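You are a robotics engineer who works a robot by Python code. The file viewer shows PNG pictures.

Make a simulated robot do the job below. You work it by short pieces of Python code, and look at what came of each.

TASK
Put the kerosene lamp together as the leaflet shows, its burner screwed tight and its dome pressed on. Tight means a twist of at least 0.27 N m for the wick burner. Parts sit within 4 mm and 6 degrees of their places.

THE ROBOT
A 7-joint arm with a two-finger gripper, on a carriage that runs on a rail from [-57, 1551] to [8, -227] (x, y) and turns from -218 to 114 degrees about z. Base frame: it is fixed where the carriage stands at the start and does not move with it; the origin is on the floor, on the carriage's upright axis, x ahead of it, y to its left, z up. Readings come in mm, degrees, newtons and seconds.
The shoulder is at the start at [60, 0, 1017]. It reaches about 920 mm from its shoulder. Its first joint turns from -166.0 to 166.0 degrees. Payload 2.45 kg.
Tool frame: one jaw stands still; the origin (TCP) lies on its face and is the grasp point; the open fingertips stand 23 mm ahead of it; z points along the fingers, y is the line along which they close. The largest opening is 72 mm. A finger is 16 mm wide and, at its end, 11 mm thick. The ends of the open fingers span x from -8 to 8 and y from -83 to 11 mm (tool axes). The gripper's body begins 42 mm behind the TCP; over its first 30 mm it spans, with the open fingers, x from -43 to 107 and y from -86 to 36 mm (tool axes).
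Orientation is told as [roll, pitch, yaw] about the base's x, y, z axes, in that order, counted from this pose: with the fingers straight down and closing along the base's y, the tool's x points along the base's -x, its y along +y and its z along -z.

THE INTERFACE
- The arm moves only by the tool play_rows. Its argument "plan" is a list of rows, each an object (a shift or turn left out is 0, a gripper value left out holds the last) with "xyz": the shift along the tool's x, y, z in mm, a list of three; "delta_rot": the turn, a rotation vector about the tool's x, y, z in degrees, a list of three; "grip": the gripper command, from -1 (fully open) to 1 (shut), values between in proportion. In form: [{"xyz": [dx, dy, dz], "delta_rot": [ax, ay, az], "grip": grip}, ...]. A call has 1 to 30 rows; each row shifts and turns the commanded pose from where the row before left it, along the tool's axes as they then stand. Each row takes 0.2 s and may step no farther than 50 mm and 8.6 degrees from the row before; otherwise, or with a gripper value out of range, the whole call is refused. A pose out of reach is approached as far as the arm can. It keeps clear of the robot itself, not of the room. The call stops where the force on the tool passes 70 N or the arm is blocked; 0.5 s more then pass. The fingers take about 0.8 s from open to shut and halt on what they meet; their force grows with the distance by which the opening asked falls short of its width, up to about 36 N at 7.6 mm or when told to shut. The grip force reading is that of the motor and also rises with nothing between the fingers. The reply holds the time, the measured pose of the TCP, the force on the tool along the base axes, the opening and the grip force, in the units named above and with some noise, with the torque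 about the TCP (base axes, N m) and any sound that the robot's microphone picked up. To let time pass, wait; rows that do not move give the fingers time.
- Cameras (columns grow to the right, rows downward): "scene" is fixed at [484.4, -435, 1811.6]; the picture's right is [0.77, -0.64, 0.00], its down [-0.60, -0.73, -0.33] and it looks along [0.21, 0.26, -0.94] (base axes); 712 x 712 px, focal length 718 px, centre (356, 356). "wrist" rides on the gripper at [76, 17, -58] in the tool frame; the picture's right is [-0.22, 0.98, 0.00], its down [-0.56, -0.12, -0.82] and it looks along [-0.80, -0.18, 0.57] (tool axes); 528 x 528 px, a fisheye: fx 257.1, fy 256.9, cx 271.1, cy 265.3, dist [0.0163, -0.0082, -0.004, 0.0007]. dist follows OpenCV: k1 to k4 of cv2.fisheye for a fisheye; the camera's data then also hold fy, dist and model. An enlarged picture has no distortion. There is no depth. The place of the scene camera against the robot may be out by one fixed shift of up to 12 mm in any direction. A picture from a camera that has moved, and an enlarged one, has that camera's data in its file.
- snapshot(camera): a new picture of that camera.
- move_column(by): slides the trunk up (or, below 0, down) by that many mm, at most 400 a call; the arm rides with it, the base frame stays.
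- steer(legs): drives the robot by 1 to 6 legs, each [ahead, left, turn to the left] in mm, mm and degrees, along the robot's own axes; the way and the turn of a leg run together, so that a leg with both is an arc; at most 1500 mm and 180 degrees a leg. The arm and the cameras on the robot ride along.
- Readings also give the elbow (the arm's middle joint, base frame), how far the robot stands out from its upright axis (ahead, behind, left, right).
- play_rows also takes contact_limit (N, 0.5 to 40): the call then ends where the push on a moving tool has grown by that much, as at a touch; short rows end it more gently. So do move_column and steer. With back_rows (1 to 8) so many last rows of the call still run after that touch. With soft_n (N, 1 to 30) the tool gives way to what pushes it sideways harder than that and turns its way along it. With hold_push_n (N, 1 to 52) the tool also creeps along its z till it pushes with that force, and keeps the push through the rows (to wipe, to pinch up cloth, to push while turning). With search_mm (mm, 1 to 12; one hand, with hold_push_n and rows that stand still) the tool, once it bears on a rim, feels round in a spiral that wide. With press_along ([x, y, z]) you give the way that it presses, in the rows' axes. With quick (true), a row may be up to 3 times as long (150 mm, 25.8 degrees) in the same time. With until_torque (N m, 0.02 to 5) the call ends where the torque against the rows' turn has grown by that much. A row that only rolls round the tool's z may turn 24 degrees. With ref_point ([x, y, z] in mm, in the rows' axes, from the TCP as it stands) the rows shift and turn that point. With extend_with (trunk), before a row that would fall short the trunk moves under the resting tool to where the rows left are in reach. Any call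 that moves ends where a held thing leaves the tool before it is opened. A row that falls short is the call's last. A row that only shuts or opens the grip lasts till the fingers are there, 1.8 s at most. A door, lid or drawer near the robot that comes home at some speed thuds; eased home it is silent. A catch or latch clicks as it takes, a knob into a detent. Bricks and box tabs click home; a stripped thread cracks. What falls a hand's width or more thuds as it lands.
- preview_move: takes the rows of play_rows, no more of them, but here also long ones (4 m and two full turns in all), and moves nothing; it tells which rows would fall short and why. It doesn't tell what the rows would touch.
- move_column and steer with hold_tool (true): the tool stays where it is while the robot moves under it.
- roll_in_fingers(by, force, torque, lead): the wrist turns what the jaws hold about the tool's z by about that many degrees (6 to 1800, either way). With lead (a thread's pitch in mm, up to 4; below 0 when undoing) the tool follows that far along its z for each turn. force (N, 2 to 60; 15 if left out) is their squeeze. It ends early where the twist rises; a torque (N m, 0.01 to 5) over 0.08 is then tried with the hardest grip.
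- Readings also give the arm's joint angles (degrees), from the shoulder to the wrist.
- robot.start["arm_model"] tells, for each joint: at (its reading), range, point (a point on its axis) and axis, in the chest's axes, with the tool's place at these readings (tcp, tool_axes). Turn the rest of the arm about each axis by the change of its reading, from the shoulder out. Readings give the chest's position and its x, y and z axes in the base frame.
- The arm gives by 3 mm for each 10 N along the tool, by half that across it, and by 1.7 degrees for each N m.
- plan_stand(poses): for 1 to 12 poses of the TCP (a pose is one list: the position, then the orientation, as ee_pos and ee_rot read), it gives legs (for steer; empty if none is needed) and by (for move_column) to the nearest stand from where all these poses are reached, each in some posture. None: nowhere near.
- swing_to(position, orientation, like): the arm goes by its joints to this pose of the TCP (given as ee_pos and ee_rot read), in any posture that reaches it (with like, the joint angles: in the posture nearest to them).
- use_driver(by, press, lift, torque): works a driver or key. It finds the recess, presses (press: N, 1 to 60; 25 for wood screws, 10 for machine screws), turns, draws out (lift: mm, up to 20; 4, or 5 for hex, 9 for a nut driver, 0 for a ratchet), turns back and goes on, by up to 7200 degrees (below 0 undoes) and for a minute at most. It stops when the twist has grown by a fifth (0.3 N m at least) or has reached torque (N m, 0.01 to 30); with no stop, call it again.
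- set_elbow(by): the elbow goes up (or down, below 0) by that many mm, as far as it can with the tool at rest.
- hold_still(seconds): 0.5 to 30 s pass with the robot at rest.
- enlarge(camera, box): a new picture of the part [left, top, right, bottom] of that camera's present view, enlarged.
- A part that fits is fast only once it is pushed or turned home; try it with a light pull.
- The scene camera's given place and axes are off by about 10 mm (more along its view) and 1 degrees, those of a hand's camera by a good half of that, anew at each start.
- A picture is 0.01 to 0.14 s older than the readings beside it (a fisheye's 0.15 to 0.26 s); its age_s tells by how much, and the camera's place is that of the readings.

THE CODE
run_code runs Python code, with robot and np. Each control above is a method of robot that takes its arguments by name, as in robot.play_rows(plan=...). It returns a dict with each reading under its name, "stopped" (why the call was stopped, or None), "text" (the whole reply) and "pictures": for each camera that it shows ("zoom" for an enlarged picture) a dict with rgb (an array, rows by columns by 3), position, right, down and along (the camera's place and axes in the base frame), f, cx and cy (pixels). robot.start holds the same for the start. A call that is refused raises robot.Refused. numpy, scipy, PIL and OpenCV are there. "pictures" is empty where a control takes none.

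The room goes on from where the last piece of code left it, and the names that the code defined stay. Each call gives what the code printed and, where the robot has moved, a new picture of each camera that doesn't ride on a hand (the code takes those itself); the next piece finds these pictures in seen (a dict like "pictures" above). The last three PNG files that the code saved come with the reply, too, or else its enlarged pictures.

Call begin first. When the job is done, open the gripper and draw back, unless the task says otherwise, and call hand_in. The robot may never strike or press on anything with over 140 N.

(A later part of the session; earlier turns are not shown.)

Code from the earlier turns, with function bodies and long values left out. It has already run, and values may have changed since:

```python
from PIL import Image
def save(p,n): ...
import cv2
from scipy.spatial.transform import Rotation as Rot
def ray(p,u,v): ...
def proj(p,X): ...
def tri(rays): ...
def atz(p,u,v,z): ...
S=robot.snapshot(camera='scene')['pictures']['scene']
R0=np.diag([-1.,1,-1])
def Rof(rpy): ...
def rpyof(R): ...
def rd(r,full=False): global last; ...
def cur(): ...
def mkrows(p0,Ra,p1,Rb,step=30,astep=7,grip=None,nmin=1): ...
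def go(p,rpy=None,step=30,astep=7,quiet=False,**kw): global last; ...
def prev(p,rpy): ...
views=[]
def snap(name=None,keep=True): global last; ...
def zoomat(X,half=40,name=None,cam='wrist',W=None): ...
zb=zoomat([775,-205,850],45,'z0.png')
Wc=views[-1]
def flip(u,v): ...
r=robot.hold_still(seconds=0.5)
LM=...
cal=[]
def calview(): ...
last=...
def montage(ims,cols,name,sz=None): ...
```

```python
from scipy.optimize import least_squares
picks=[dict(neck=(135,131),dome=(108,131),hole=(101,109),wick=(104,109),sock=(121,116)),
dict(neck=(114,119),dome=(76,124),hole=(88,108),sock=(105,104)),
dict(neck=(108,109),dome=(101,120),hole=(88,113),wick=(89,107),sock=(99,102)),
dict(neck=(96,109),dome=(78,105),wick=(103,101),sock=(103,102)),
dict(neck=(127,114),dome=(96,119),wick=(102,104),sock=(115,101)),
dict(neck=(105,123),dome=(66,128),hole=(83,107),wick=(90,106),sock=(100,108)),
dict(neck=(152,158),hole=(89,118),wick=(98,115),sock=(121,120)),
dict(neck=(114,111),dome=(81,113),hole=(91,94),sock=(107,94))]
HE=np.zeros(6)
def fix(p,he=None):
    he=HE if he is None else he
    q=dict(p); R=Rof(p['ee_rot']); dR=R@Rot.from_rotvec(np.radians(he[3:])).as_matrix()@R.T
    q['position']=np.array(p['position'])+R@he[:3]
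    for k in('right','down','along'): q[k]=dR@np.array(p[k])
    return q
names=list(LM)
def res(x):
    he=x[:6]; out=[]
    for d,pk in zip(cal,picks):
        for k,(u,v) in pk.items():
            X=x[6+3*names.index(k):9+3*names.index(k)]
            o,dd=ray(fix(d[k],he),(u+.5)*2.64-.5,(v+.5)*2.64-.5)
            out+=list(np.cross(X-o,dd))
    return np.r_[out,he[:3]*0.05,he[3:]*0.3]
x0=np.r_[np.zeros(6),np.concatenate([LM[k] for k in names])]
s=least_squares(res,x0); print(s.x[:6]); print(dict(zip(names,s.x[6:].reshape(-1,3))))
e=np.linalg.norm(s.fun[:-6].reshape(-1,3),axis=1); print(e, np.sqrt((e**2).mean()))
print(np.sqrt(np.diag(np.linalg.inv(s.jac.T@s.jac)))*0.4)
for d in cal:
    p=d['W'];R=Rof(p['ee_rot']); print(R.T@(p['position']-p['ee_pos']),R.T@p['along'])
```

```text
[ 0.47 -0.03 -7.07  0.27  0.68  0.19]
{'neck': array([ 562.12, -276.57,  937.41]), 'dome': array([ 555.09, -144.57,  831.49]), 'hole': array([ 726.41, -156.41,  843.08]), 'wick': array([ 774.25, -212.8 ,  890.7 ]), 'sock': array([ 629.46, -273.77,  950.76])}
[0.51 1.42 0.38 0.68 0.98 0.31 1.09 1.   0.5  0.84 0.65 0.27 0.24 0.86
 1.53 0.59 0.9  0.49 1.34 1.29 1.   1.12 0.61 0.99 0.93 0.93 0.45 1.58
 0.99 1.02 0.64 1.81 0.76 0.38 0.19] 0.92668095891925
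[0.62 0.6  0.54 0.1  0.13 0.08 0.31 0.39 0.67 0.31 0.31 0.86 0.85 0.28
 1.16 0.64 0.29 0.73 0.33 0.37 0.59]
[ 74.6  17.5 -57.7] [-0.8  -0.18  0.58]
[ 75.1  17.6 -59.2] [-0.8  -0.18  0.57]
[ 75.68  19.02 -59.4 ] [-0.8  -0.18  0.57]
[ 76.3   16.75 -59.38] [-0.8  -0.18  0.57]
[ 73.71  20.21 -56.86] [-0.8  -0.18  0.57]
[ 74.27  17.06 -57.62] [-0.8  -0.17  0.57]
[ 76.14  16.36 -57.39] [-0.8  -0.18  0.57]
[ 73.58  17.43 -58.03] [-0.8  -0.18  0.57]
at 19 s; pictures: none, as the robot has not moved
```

```python
cam0=np.array([75.,17.7,-58.2])
Rt=np.mean([Rof(d['W']['ee_rot']).T@np.c_[d['W']['right'],d['W']['down'],d['W']['along']] for d in cal],axis=0)
U,_,Vt=np.linalg.svd(Rt);Rt=U@Vt
for d in cal:
    p=d['W'];A=Rof(p['ee_rot']).T@np.c_[p['right'],p['down'],p['along']]
    print(np.degrees(Rot.from_matrix(A@Rt.T).as_rotvec()), p['ee_pos'],p['ee_rot'])
def fix2(p,he):
    q=dict(p); R=Rof(p['ee_rot']); A=R@Rot.from_rotvec(np.radians(he[3:])).as_matrix()@Rt
    q['position']=p['ee_pos']+R@(cam0+he[:3]); q['right'],q['down'],q['along']=A.T
    return q
fix1=fix
fix=fix2
s2=least_squares(res,x0); print(s2.x[:6]); print(dict(zip(names,s2.x[6:].reshape(-1,3))))
e=np.linalg.norm(s2.fun[:-6].reshape(-1,3),axis=1); print(e, np.sqrt((e**2).mean()))
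fix=fix1
```

```text
[0.05 0.13 0.03] [ 602.4 -131.5 1061.1] [0. 0. 0.]
[ 0.01  0.02 -0.01] [ 539.1 -220.2 1041.4] [0. 0. 0.]
[ 0.08 -0.03  0.04] [ 560.6 -149.8 1048.1] [  0.2  12.  -45. ]
[ 0.06  0.06 -0.13] [ 578.1 -278.6 1049.2] [ 0.1 12.3 44.7]
[-0.09  0.01  0.14] [ 558.9 -202.4 1049.8] [20.   4.8  0.2]
[-0.04 -0.11 -0.14] [ 560.5 -197.5 1052.7] [-20.    5.    0.2]
[-0.02 -0.03 -0.02] [ 601.5 -180.2 1039.2] [ -0.1 -17.7   0.1]
[-0.04 -0.03  0.08] [ 549.5 -191.1 1049. ] [ 0.2 24.8 -0.1]
[ 5.38 -1.12 -5.43 -0.04  0.31  0.05]
{'neck': array([ 559.48, -278.16,  933.19]), 'dome': array([ 552.42, -143.59,  827.24]), 'hole': array([ 725.75, -154.94,  840.35]), 'wick': array([ 775.6 , -212.91,  887.04]), 'sock': array([ 627.92, -275.36,  947.09])}
[0.5  1.14 0.05 0.49 0.82 1.25 1.68 1.13 1.18 0.57 1.54 0.54 0.4  0.7
 0.59 1.56 1.   0.33 1.23 3.28 2.03 0.98 0.9  1.43 1.14 0.79 0.71 0.51
 0.59 0.79 1.15 0.98 0.89 0.44 0.46] 1.125943643289085
at 19 s; pictures: none, as the robot has not moved
```

```python
FZ=[]
def grip(g,n=1,show=True):
    global last
    r=robot.play_rows(plan=[{'grip':g}]*n); last=r
    if show: rd(r)
    return r
for g in (-1,-0.4,0.2,0.9):
    grip(g); last=robot.hold_still(seconds=0.5)
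    p=robot.enlarge(camera='wrist',box=[80,160,340,420])['pictures']['zoom'];p['ee_pos']=np.array(last['ee_pos']);p['ee_rot']=np.array(last['ee_rot']);p['w']=last['grip_width']
    p2=robot.enlarge(camera='wrist',box=[220,170,330,280])['pictures']['zoom'];p2['ee_pos']=np.array(last['ee_pos']);p2['ee_rot']=np.array(last['ee_rot']);p2['w']=last['grip_width']
    FZ.append((p,p2))
grip(-1)
def tool2base(p,X): return p['ee_pos']+Rof(p['ee_rot'])@np.array(X,float)
def drawbox(p,im,lo,hi,col,cam):
    import itertools
    C=list(itertools.product(*zip(lo,hi)))
    for a in C:
        for b in C:
            if sum(x!=y for x,y in zip(a,b))==1:
                A=proj(cam,tool2base(p,a));B=proj(cam,tool2base(p,b))
                cv2.line(im,tuple((A*16).astype(int)),tuple((B*16).astype(int)),col,1,cv2.LINE_AA,4)
ims=[]
for p,p2 in FZ:
    im=np.ascontiguousarray(p['rgb']).copy()
    c=fix1(p,s.x[:6])
    drawbox(p,im,(-8,0,-20),(8,11,23),(255,255,0),c); drawbox(p,im,(-8,-p['w']-11,-20),(8,-p['w'],23),(255,255,0),c)
    ims.append(im)
montage(ims,2,'m0.png')
montage([a[0]['rgb'] for a in FZ],2,'m1.png')
montage([FZ[0][1]['rgb'],FZ[3][1]['rgb']],2,'m2.png')
```

```text
t 19.7 pos [549.5, -191.1, 1049.0] rot [0.2, 24.8, -0.1] F [0.0, 1.5, 0.0] M [0.0, -0.01, 0.0] w 72.1 gf 0.0 stop None
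t 20.8 pos [549.5, -191.1, 1049.1] rot [0.2, 24.8, -0.1] F [-0.7, 0.2, -0.3] M [0.02, 0.0, 0.01] w 49.9 gf 0.1 stop None
t 22.0 pos [549.5, -191.1, 1049.1] rot [0.2, 24.8, -0.1] F [0.5, -0.5, -0.1] M [0.0, 0.01, -0.01] w 28.7 gf 0.1 stop None
t 23.1 pos [549.5, -191.1, 1049.1] rot [0.2, 24.8, -0.1] F [0.3, 0.9, 0.4] M [0.03, 0.0, 0.01] w 4.2 gf 0.1 stop None
t 24.6 pos [549.5, -191.1, 1049.1] rot [0.2, 24.8, -0.1] F [0.1, 0.0, -0.1] M [0.02, -0.01, 0.0] w 72.0 gf 0.1 stop None
at 25 s; pictures: scene, m0.png, m1.png, m2.png
```

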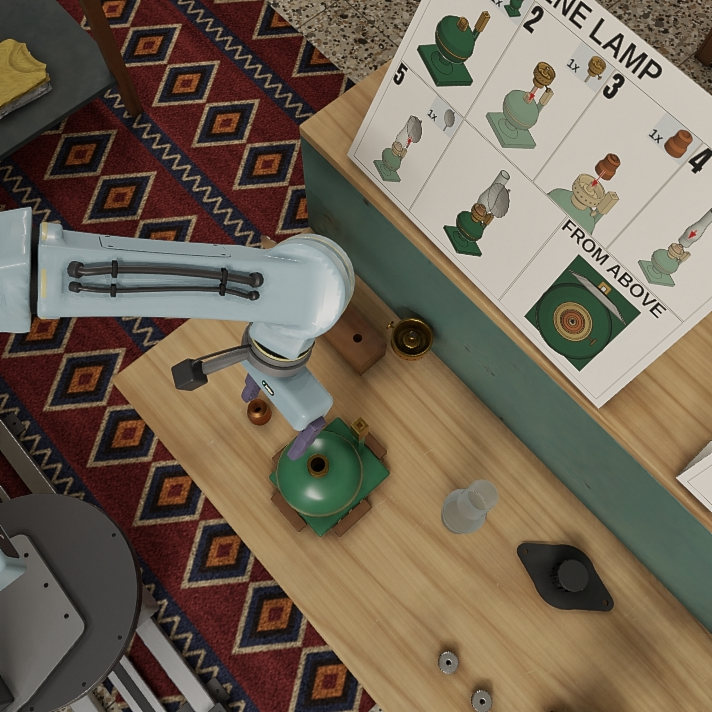

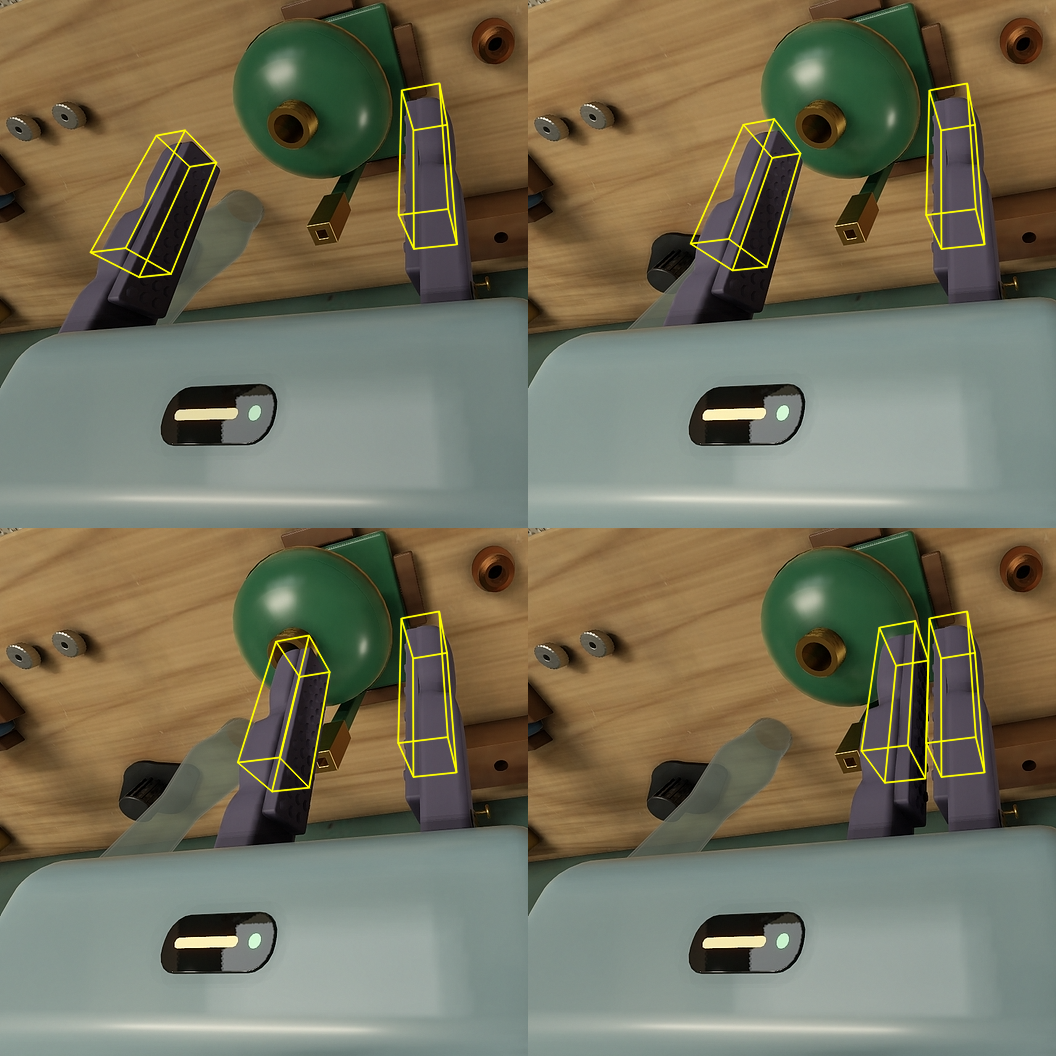

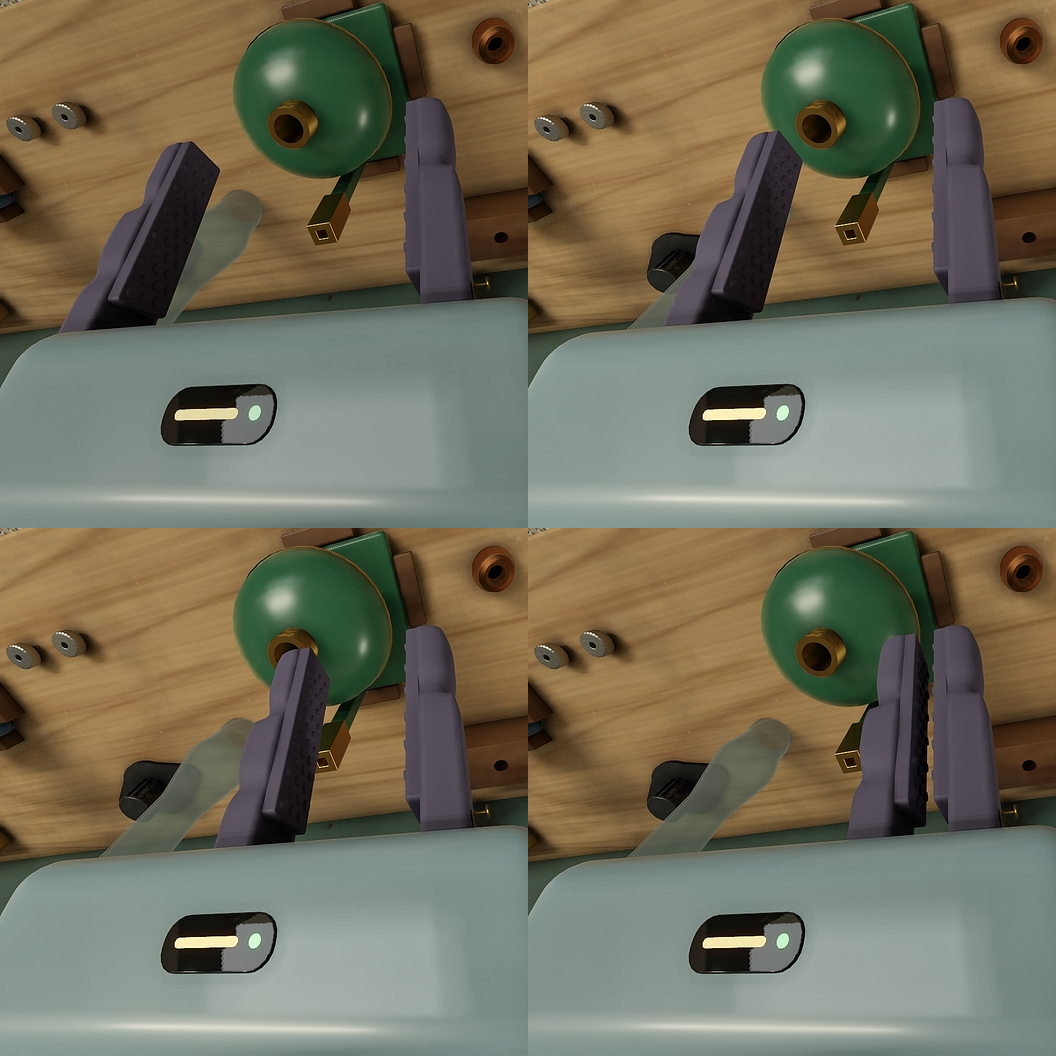

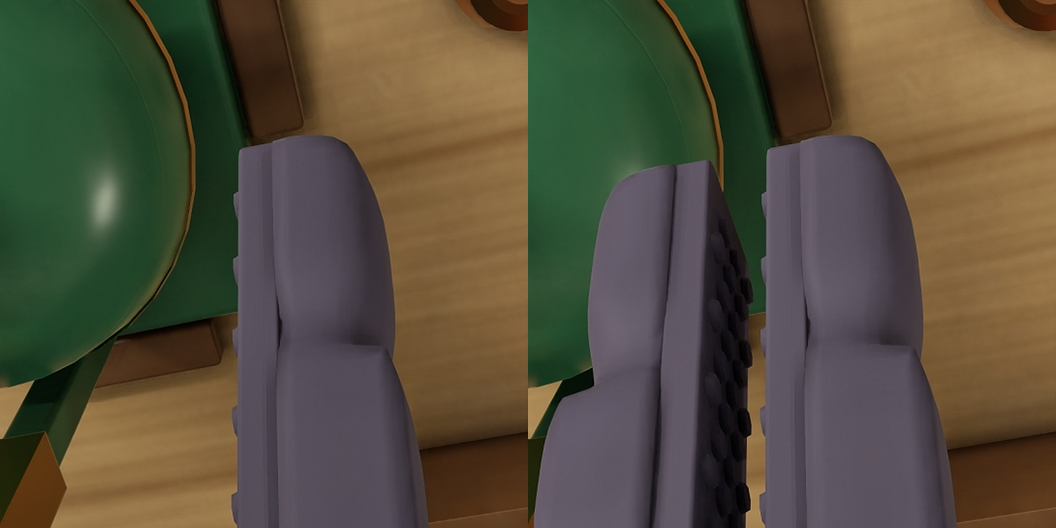

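```python
near=[(191,142),(251,131),(310,120),(386,106)];far=[(220,168),(274,160),(329,152),None]
for nm,fx,he in(('fix1',fix1,s.x[:6]),('fix2',fix2,s2.x[:6]),('nom',fix2,np.zeros(6))):
    for pts in(near,far):
        rs=[]
        for (p,_),uv in zip(FZ,pts):
            if uv is None: continue
            o,d=ray(fx(p,he),*uv);R=Rof(p['ee_rot'])
            rs.append((R.T@(o-p['ee_pos'])+[0,p['w'],0],R.T@d))
        print(nm,tri(rs))
print([p['w'] for p,_ in FZ])
for p,_ in FZ: print(Rof(p['ee_rot']).T@(p['position']-p['ee_pos']))
```

```text
fix1 (array([ 2.93, -1.67, 23.08]), [0.2, 0.2, 0.2, 0.2])
fix1 (array([-13.14,  -2.5 ,  24.66]), [0.2, 0.0, 0.2])
fix2 (array([ 8.29, -2.07, 24.69]), [0.2, 0.2, 0.3, 0.3])
fix2 (array([-8.04, -2.99, 26.38]), [0.2, 0.0, 0.3])
nom (array([ 2.39, -0.95, 29.7 ]), [0.3, 0.2, 0.3, 0.3])
nom (array([-13.96,  -1.86,  31.29]), [0.2, 0.0, 0.2])
[72.1, 49.9, 28.7, 4.2]
[ 73.54  17.43 -57.94]
[ 73.54  17.53 -57.94]
[ 73.54  17.53 -57.94]
[ 73.54  17.53 -57.94]
at 25 s; pictures: none, as the robot has not moved
```

```python
def fixm(p,he=None,al=None):
    he=HE if he is None else he; al=AL if al is None else al
    a=fix1(p,he); b=fix2(p,he)
    q=dict(b)
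    for k in('position','right','down','along'): q[k]=al*np.array(a[k])+(1-al)*np.array(b[k])
    return q
def res3(x):
    he=x[:6]; al=x[-1]; out=[]
    for d,pk in zip(cal,picks):
        for k,(u,v) in pk.items():
            X=x[6+3*names.index(k):9+3*names.index(k)]
            o,dd=ray(fixm(d[k],he,al),(u+.5)*2.64-.5,(v+.5)*2.64-.5)
            out+=list(np.cross(X-o,dd))
    for pts,xx in((near,8),(far,-8)):
        for (p,_),uv in zip(FZ,pts):
            if uv is None: continue
            o,dd=ray(fixm(p,he,0),*uv)
            out+=list(np.cross(tool2base(p,[xx,-p['w']+x[-3],x[-2]])-o,dd)*2)
    return np.r_[out,he[:3]*0.05,he[3:]*0.3,(x[-3]+1)*0.5,(x[-2]-23)*0.7]
s3=least_squares(res3,np.r_[s2.x,-1,23,0.3]); print(s3.x[:6],s3.x[-3:]); LM=dict(zip(names,s3.x[6:-3].reshape(-1,3))); print(LM)
e=np.linalg.norm(s3.fun[:-8].reshape(-1,3),axis=1); print(e, np.sqrt((e**2).mean()))
HE=s3.x[:6];AL=s3.x[-1]; fix=fixm
def circ(c,r,n=48,ax=(0,0,1)):
    ax=np.array(ax,float);ax/=np.linalg.norm(ax);a=np.cross(ax,[0,1,0]) if abs(ax[1])<.9 else np.cross(ax,[1,0,0]);a/=np.linalg.norm(a);b=np.cross(ax,a)
    t=np.linspace(0,2*np.pi,n+1)[:,None]; return np.array(c)+r*(np.cos(t)*a+np.sin(t)*b)
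def over(p,curves,scale=1,col=(0,255,255),cam=None):
    im=np.ascontiguousarray(p['rgb']).copy(); c=cam or (fix(p) if 'ee_pos' in p else p)
    if scale!=1: im=cv2.resize(im,None,fx=scale,fy=scale,interpolation=cv2.INTER_CUBIC)
    for C in curves:
        P=(np.array([proj(c,X) for X in C])+.5)*scale-.5
        cv2.polylines(im,[(P*16).astype(np.int32)],False,col,1,cv2.LINE_AA,4)
    return im
w=LM['wick']
cv=[circ(w-[0,0,2],29),circ(w,3.5),circ([w[0],w[1],800],3.5)]
montage([over(cal[i]['wick'],cv) for i in(0,2,3,5,6)]+[over(zb,cv)],3,'m0.png')
```

```text
[ 4.34 -0.08 -5.66  0.22  0.25  0.15] [-1.34 23.91  0.58]
{'neck': array([ 560.39, -277.63,  934.69]), 'dome': array([ 553.61, -144.12,  829.03]), 'hole': array([ 726.37, -155.75,  841.47]), 'wick': array([ 775.31, -213.01,  888.86]), 'sock': array([ 628.55, -274.87,  948.51])}
[0.37 1.2  0.15 0.37 0.74 0.84 1.33 1.03 0.77 0.93 1.12 0.45 0.39 0.44
 1.16 1.02 1.13 0.28 0.92 2.02 1.28 0.33 0.71 1.35 0.82 0.83 0.5  0.82
 0.85 0.88 0.73 1.28 0.54 0.3  0.25 1.42 1.23 0.79 0.31 1.52 1.12 0.91] 0.9362154358629194
at 25 s; pictures: m0.png
```

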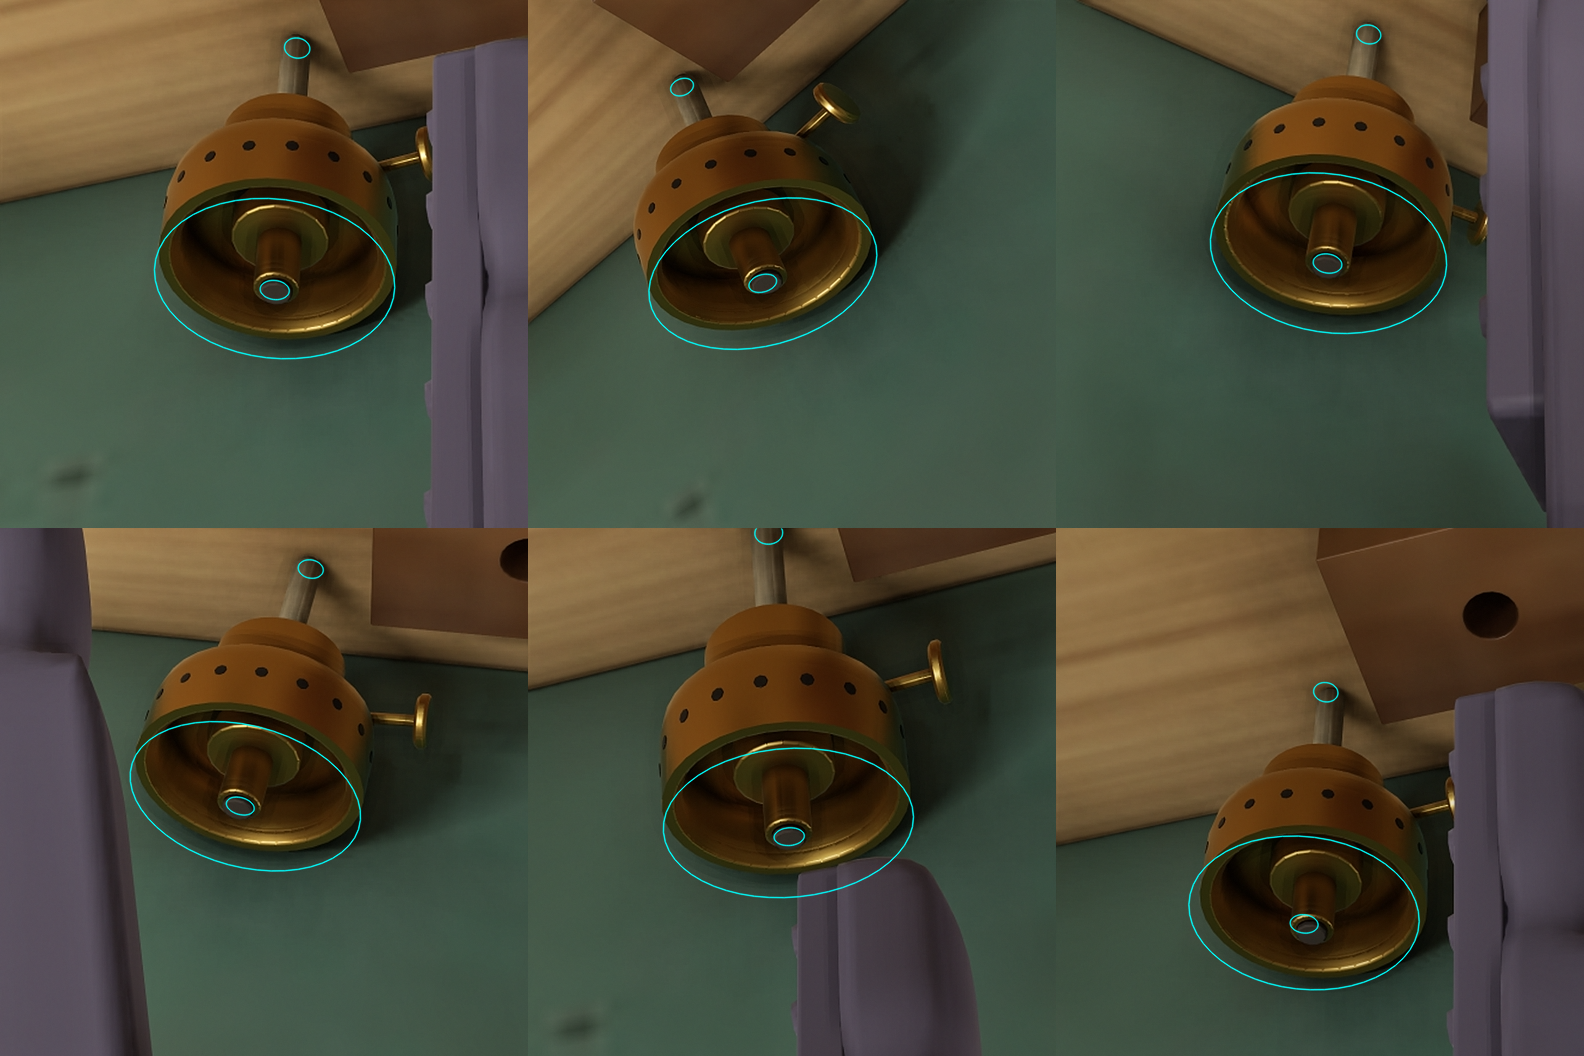

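```python
c0=fix(cal[0]['wick']);c5=fix(cal[5]['wick']);c6=fix(cal[6]['wick']);c2=fix(cal[2]['wick']);c3=fix(cal[3]['wick'])
for c,uv in((c0,(0,203)),(c0,(150,173)),(c0,(420,117)),(c5,(95,102)),(c5,(520,140)),(c6,(2,160)),(c6,(520,88)),(c2,(2,315)),(c2,(370,3))):
    print(atz(c,*uv,801))
print('knob',tri([ray(c5,424,192),ray(c6,411,142),ray(c2,309,103)]))
print('block corner top',tri([ray(c5,371,97),ray(c6,327,53),ray(c2,199,81),ray(c0,351,71)]))
cv=[circ([w[0],w[1],879.5],29),circ([w[0],w[1],879.5],26),circ([w[0],w[1],859],29),circ([w[0],w[1],836],17),circ([w[0],w[1],801],3.5)]
montage([over(cal[i]['wick'],cv) for i in(0,2,5,6)],2,'m0.png')
```

```text
[ 812.37 -320.53  801.  ]
[ 810.4  -270.22  801.  ]
[ 806.35 -185.24  801.  ]
[ 810.47 -279.64  801.  ]
[ 803.57 -153.3   801.  ]
[ 810.03 -291.43  801.  ]
[ 822.92 -145.26  801.  ]
[ 809.58 -319.35  801.  ]
[ 803.59 -154.84  801.  ]
knob (array([ 775.36, -174.34,  851.18]), [0.2, 0.1, 0.2])
block corner top (array([ 754.31, -190.04,  840.18]), [0.7, 0.1, 0.5, 0.4])
at 25 s; pictures: m0.png
```

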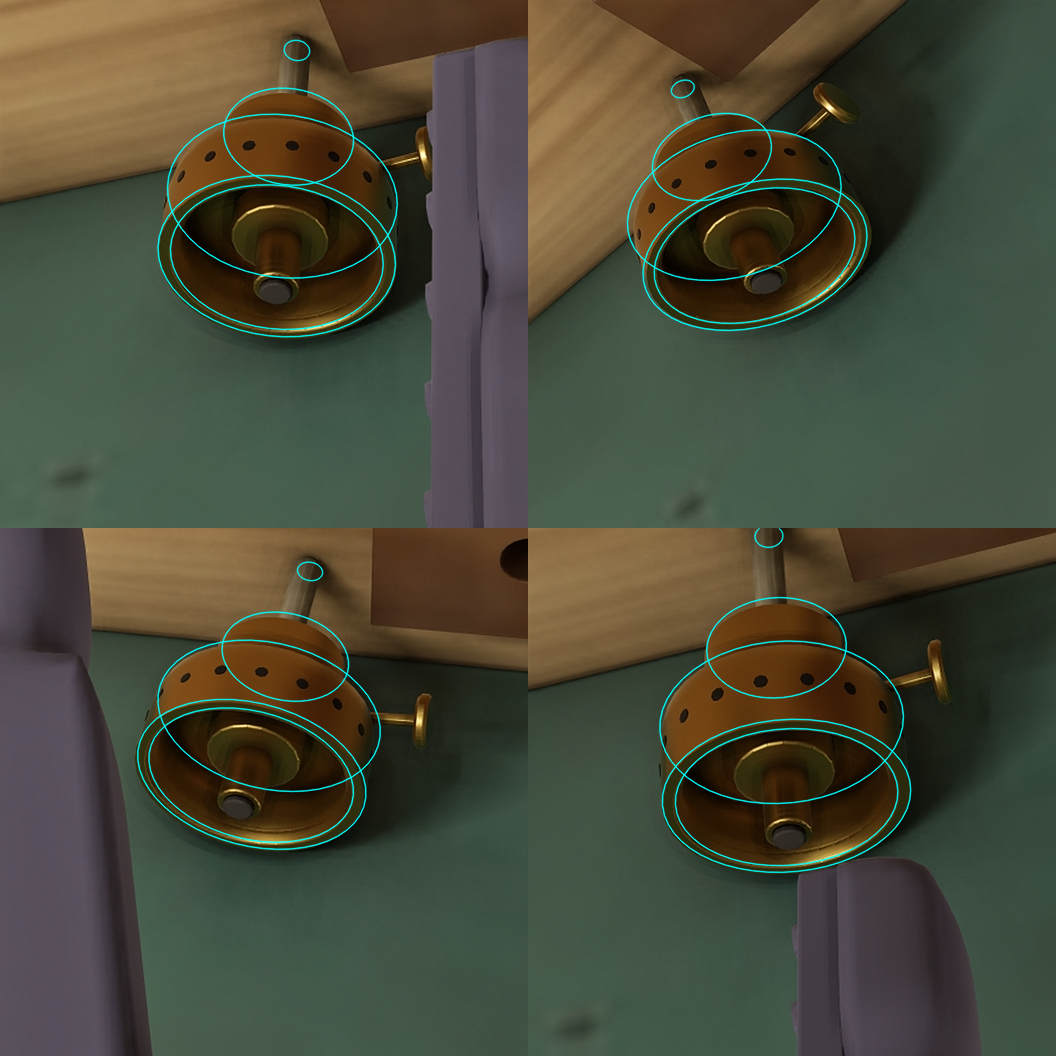

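```python
def settle(sec=0.5,show=True):
    global last
    last=robot.hold_still(seconds=sec)
    if show: print('  settled',last['ee_pos'],last['ee_rot'],'Fm',last.get('mean force'),'M',last['moment'],'w',last['grip_width'],'gf',last['gripper_force'])
    return last
prev([700,-177,1000],[0,-20,2.3])
go([700,-177,1010],[0,-20,2.3]); settle()
go([742,-177,955],[0,-20,2.3],step=15); settle()
print(last['joint angles'],last['elbow'])
W=snap('w.png'); z1=zoomat([775,-213,865],70,W=W)
cv=[circ([w[0],w[1],879.5],28.5),circ([w[0],w[1],879.5],25.5),circ([w[0],w[1],860],28.5),circ([w[0],w[1],801],3.5),circ(w,3.5)]
Image.fromarray(over(z1,cv,2)).save('z0.png')
```

```text
every row is in reach
t 26.4 pos [698.5, -175.2, 1011.1] rot [-0.3, -20.0, 2.6] F [0.4, 0.1, -0.2] M [0.01, 0.0, 0.0] w 72.0 gf 0.0 stop None
  settled [698.3, -175.2, 1011.2] [-0.3, -20.0, 2.4] Fm [0.17, 0.0, 0.09] M [0.04, 0.01, -0.02] w 72.0 gf 0.0
t 28.3 pos [742.5, -175.8, 954.7] rot [0.1, -20.2, 2.3] F [0.0, 0.1, -0.3] M [0.01, -0.04, 0.01] w 72.0 gf 0.1 stop None
  settled [742.6, -176.3, 954.8] [0.2, -20.3, 2.4] Fm [-0.07, -0.07, -0.03] M [0.01, 0.0, -0.01] w 72.0 gf 0.0
[7.9, 52.2, -16.8, 66.6, 13.6, 53.5, -49.2] [399.3, -58.0, 1236.1]
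at 29 s; pictures: scene, w.png, z0.png
```

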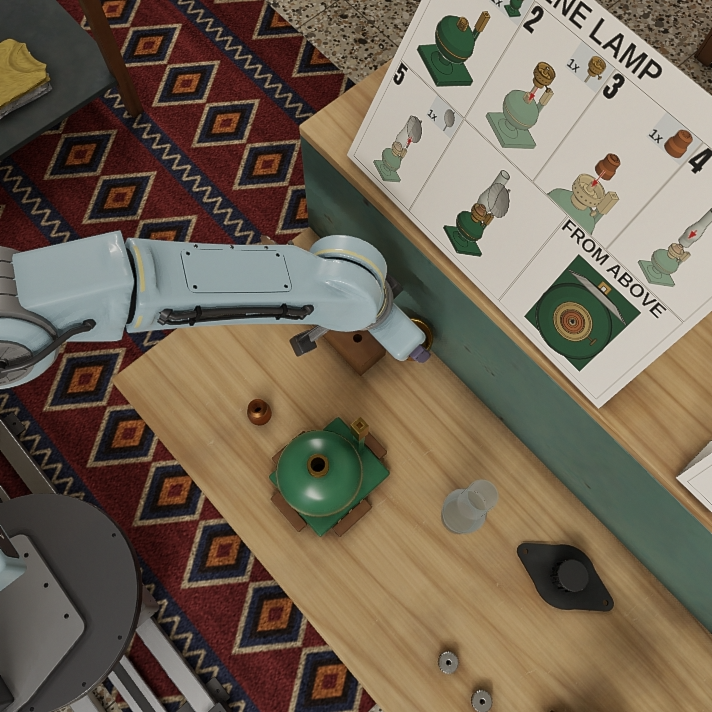

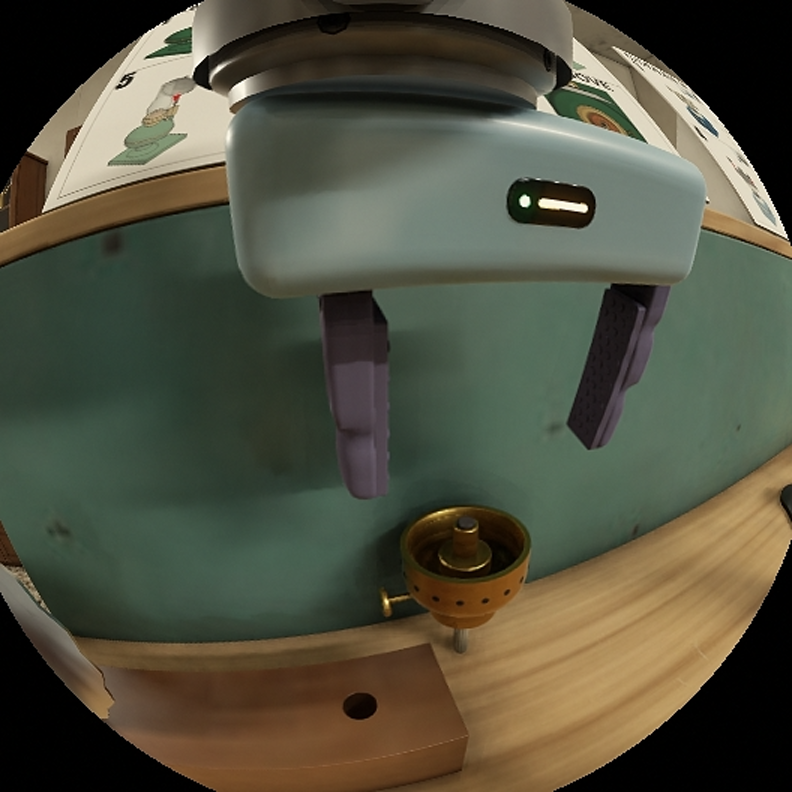

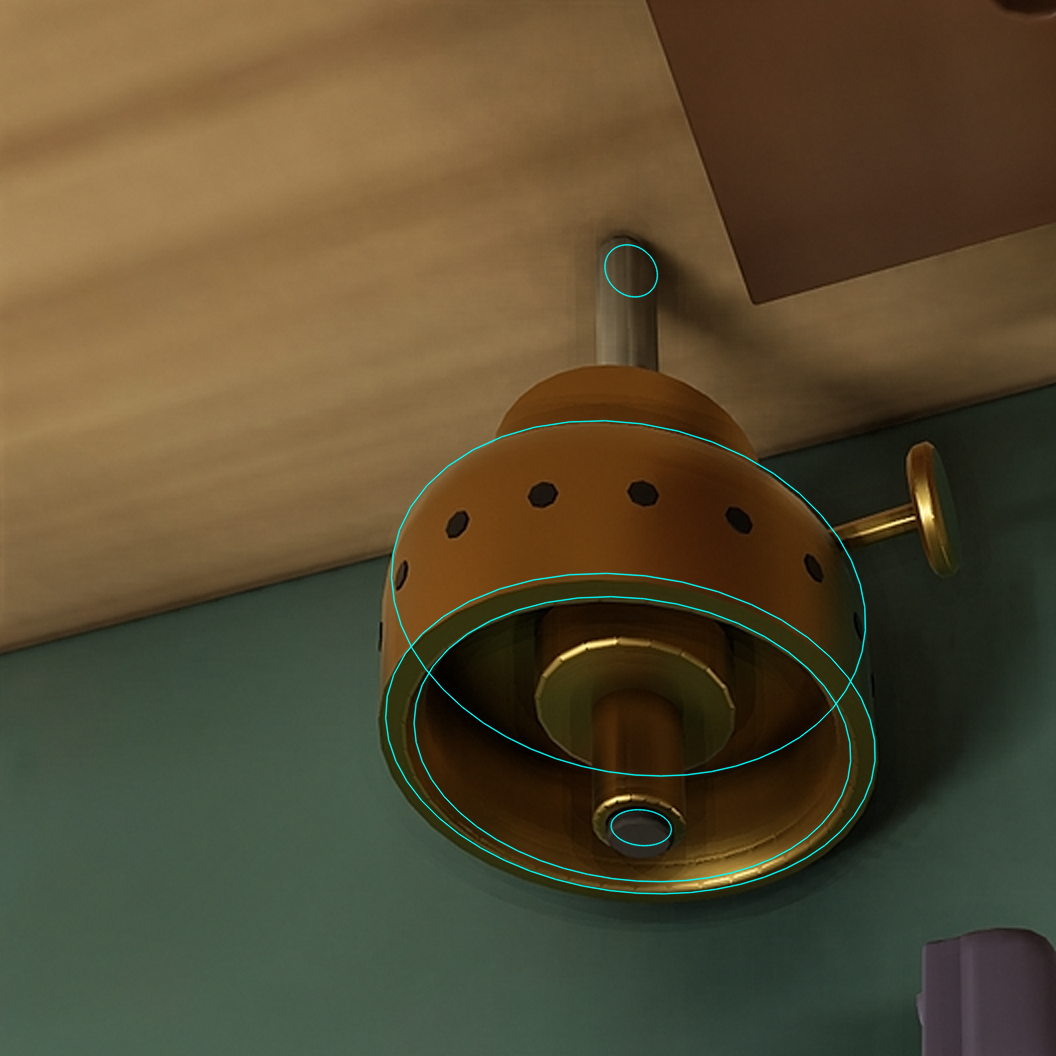

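```python
BC=np.array([775.6,-213.3])
def bcv(c=None,z=880.2):
    c=BC if c is None else c
    return [circ([*c,z],29),circ([*c,z],26),circ([*c,z-20],29),circ([*c,z+9],3.5)]
go([760,-178,912],[0,-20,2.3],step=8); settle()
W=snap(); za=zoomat([775,-213,870],85,W=W)
go([768.3,-179,888.3],[0,-20,2.3],step=4,contact_limit=3); settle()
W=snap('w.png'); z1=zoomat([775,-213,870],95,W=W)
montage([over(za,bcv(),1.5),over(z1,bcv(),1.5)],2,'z0.png')
```

```text
t 30.4 pos [759.8, -177.1, 912.2] rot [-0.3, -19.9, 2.3] F [0.5, 0.3, 0.7] M [0.0, 0.0, 0.0] w 72.0 gf 0.1 stop None
  settled [759.9, -177.0, 912.2] [-0.3, -19.9, 2.3] Fm [0.35, 0.45, -0.09] M [-0.04, 0.01, 0.03] w 72.0 gf 0.0
t 32.7 pos [768.3, -181.1, 888.3] rot [0.4, -19.8, 2.1] F [-0.4, -0.3, -0.6] M [0.03, 0.03, 0.0] w 72.0 gf 0.1 stop None
  settled [768.2, -181.3, 888.4] [0.4, -19.8, 2.1] Fm [-0.38, 0.69, 0.46] M [0.01, 0.01, 0.01] w 72.0 gf 0.0
at 33 s; pictures: scene, w.png, z0.png
```

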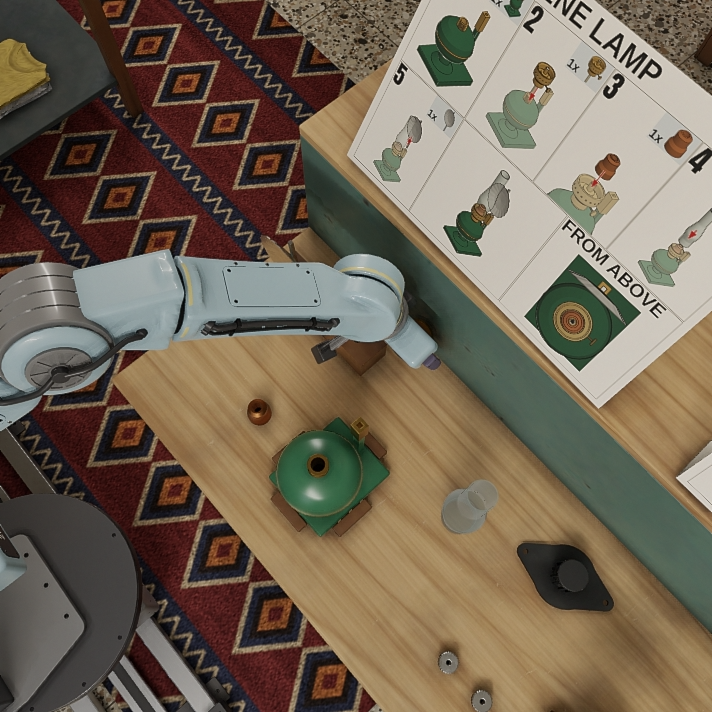

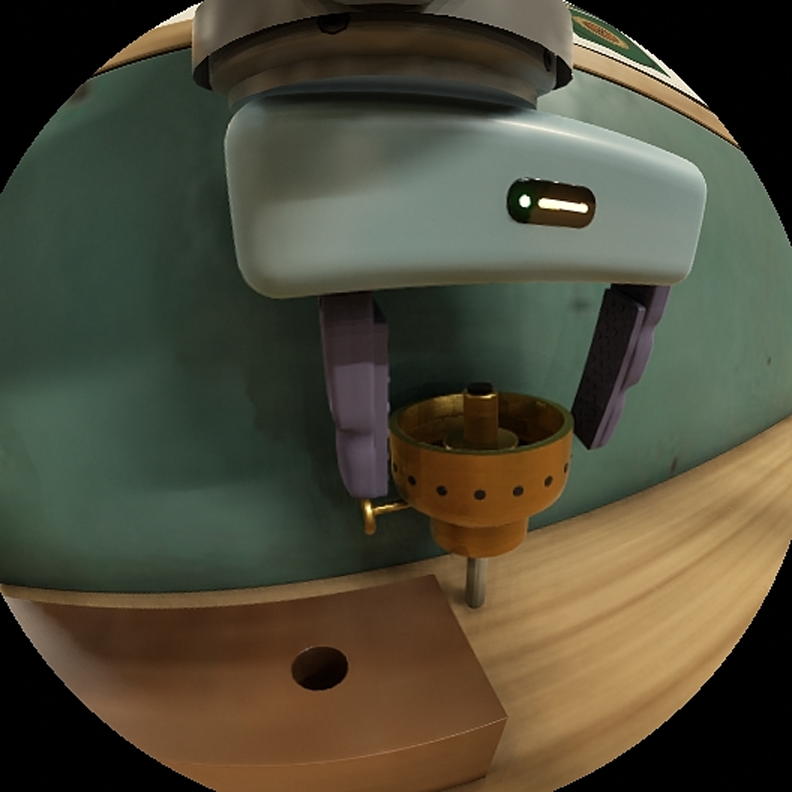

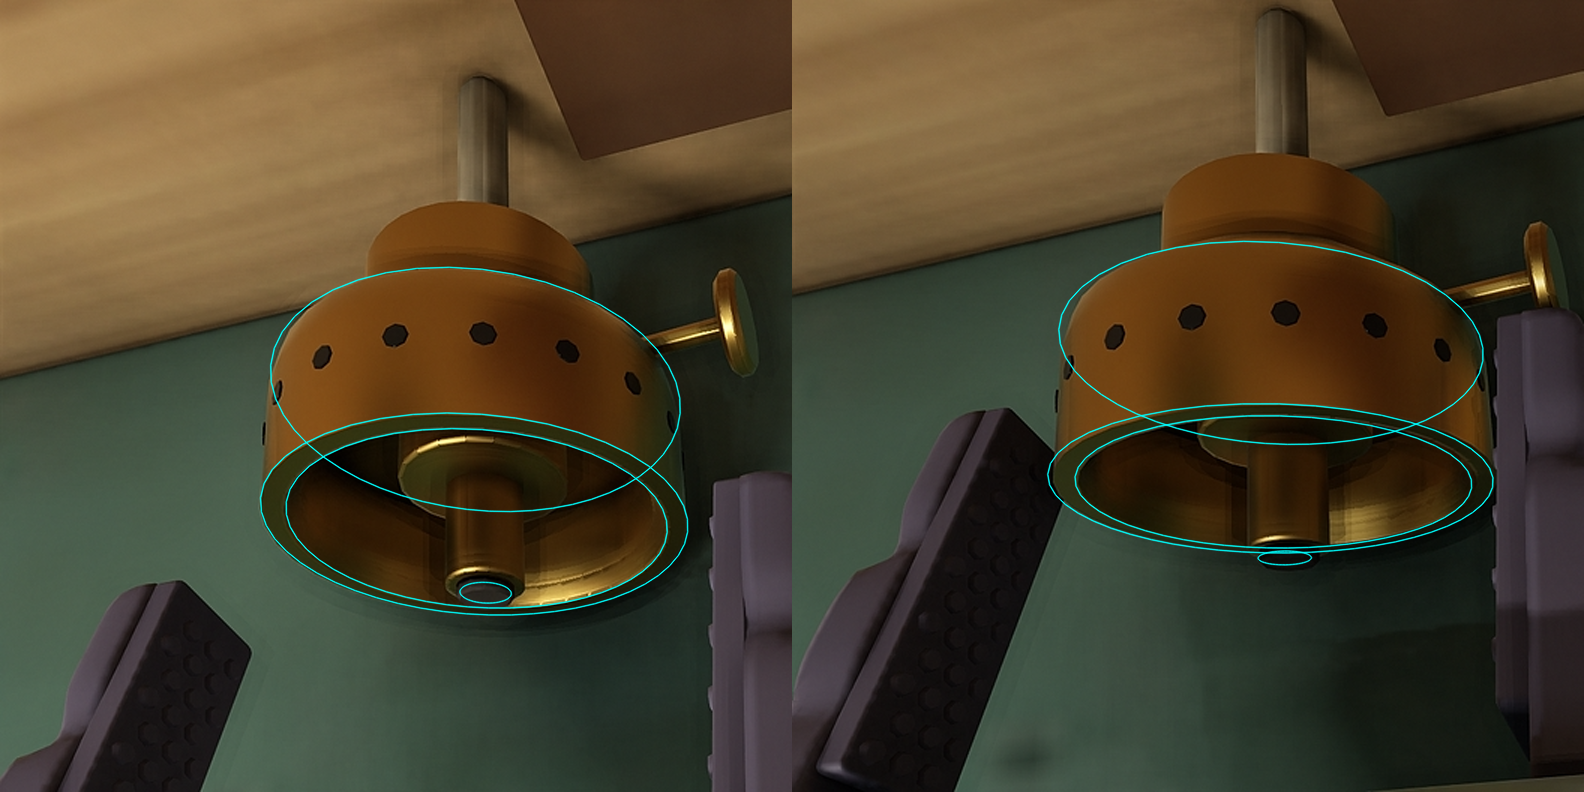

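```python
def G(w): return float(np.clip(1-w/36,-1,1))
def rows(plan,show=True,**kw):
    global last
    r=robot.play_rows(plan=plan,**kw); last=r
    if show: rd(r)
    return r
rows([{'xyz':[0,-0.8,0]},{'xyz':[0,-0.8,0]}]); settle()
rows([{'grip':G(63)}]); settle()
W=snap(); z1=zoomat([775,-213,870],95,W=W)
Image.fromarray(over(z1,bcv(),1.5)).save('z0.png')
```

```text
t 33.7 pos [769.6, -182.2, 889.6] rot [0.4, -19.8, 2.1] F [-1.1, 0.9, 1.6] M [0.05, 0.03, 0.0] w 72.0 gf 0.0 stop None
  settled [769.5, -182.2, 889.5] [0.4, -19.8, 2.1] Fm [-0.3, 0.37, 1.55] M [0.05, 0.01, 0.02] w 72.0 gf 0.0
t 34.8 pos [769.3, -182.0, 889.1] rot [0.4, -19.8, 2.2] F [-0.9, 1.8, 1.4] M [0.06, -0.05, 0.01] w 63.1 gf 0.3 stop None
  settled [769.3, -182.0, 889.1] [0.4, -19.8, 2.2] Fm [-0.1, 1.01, 2.07] M [0.06, 0.01, 0.01] w 62.8 gf 0.0
at 35 s; pictures: scene, z0.png
```

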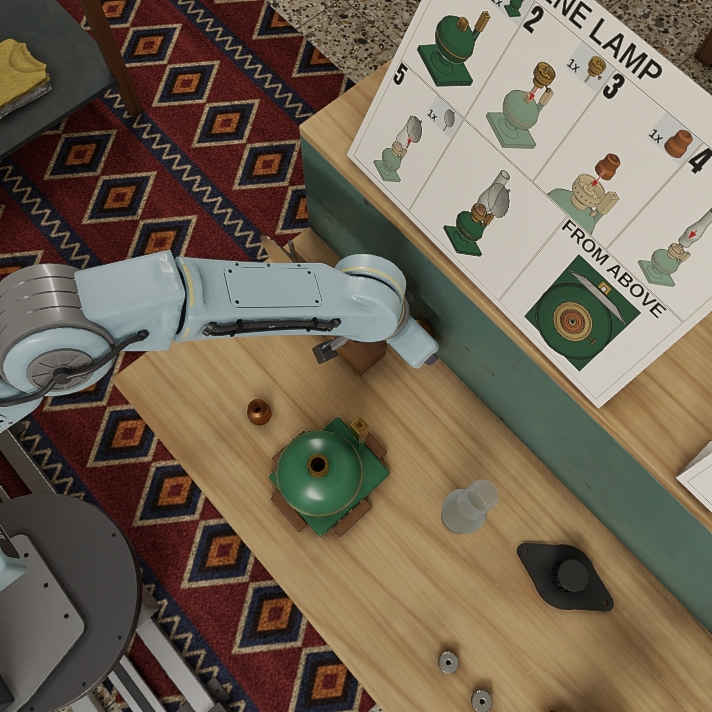

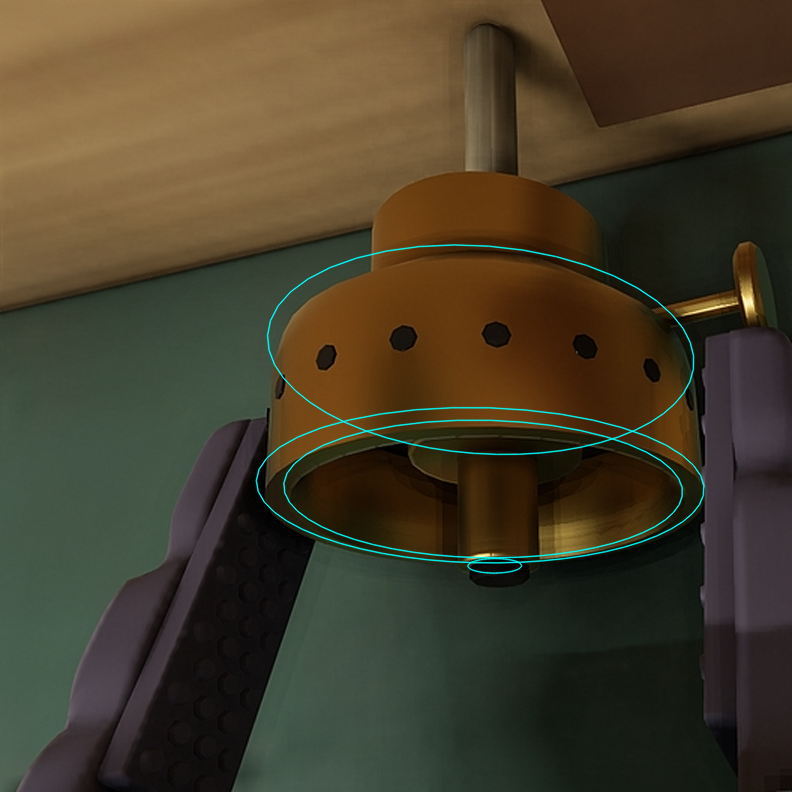

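```python
z2=zoomat([775,-182,860],44,W=W)
import itertools
def boxc(p,lo,hi):
    C=list(itertools.product(*zip(lo,hi)))
    return [np.array([tool2base(p,a),tool2base(p,b)]) for a in C for b in C if sum(x!=y for x,y in zip(a,b))==1]
kn=[circ([775.4,-174.3,851.2],7,ax=(0,1,0))]
montage([over(z2,boxc(z2,(-8,0,0),(8,11,23))+kn,1.5),over(za,boxc(za,(-8,0,0),(8,11,23))+kn,1.5)],2,'z0.png')
print(fix(z2)['position'],tool2base(z2,[8,0,23]))
```

```text
[ 672.34 -168.6   921.98] [ 769.56 -181.83  864.75]
at 35 s; pictures: z0.png
```

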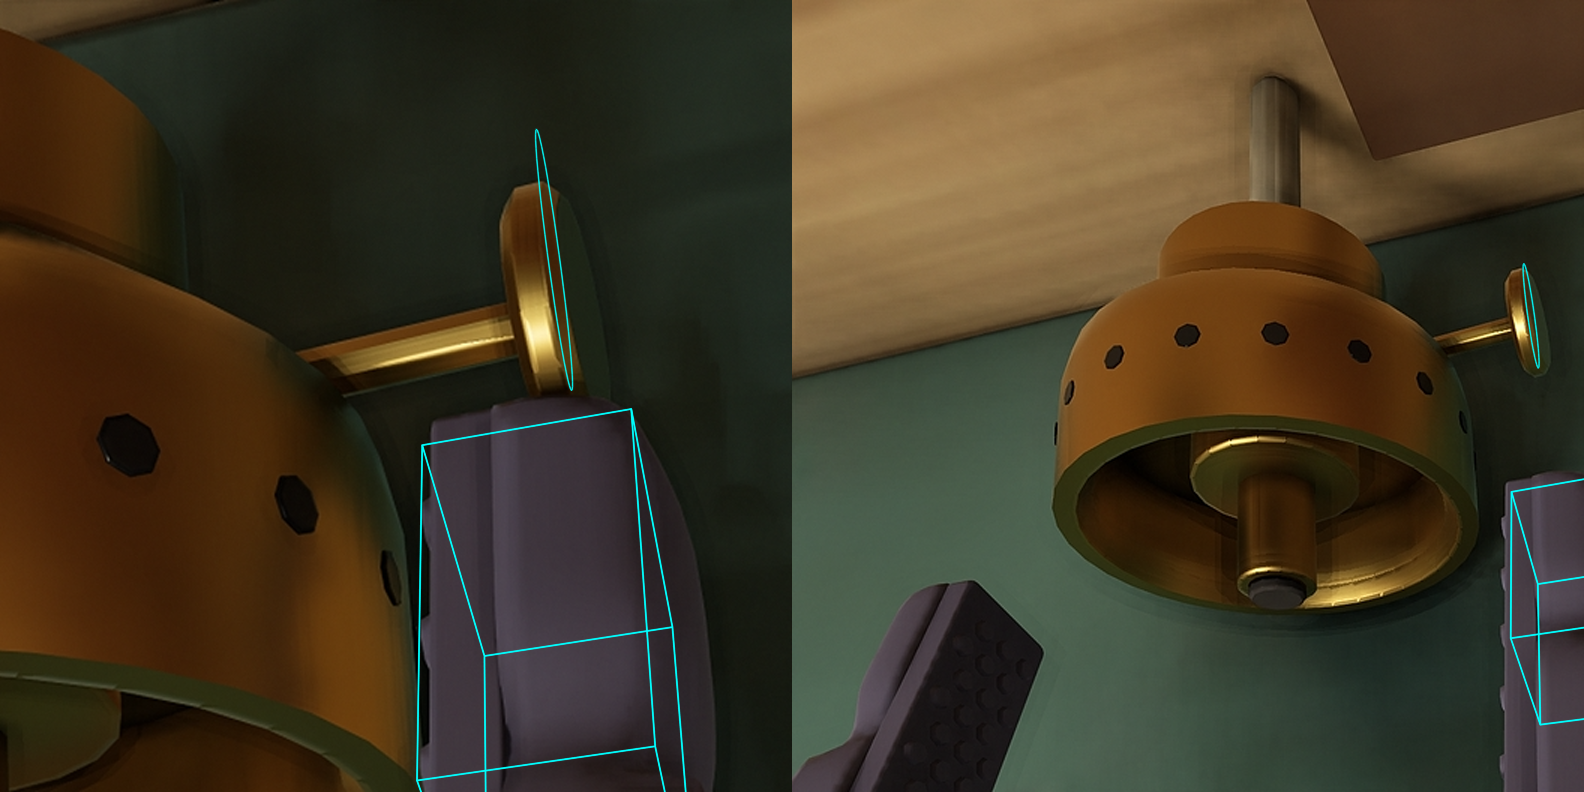

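```python
rows([{'grip':G(55)}]); settle()
rows([{'grip':G(49)}]); settle()
p,R=cur()
go(p+[-1.5,0,6],step=2,contact_limit=6); settle()
W=snap('w.png'); z1=zoomat([775,-213,870],95,W=W)
Image.fromarray(over(z1,bcv(),1.5)).save('z0.png')
```

```text
t 36.1 pos [769.8, -182.7, 889.6] rot [0.3, -19.9, 2.2] F [0.3, 0.2, 1.7] M [-0.05, -0.03, -0.01] w 57.6 gf 11.1 stop None
  settled [769.8, -182.7, 889.6] [0.3, -19.9, 2.2] Fm [0.04, 0.57, 2.39] M [-0.07, 0.02, -0.03] w 57.6 gf 11.2
t 37.2 pos [768.8, -182.4, 890.1] rot [0.1, -20.0, 2.3] F [-0.7, -0.7, 2.1] M [-0.06, -0.04, -0.02] w 57.2 gf 34.1 stop None
  settled [768.8, -182.4, 890.1] [0.1, -20.0, 2.3] Fm [-0.18, 0.31, 2.58] M [-0.02, -0.04, -0.02] w 57.2 gf 33.8
t 39.0 pos [769.2, -182.1, 894.0] rot [0.4, -19.9, 2.2] F [-0.2, 0.2, -0.2] M [0.04, 0.03, 0.01] w 57.2 gf 34.1 stop None
  settled [769.3, -182.0, 893.9] [0.4, -19.9, 2.2] Fm [0.16, 0.44, -1.0] M [0.02, 0.04, 0.0] w 57.2 gf 33.8
at 40 s; pictures: scene, w.png, z0.png
```

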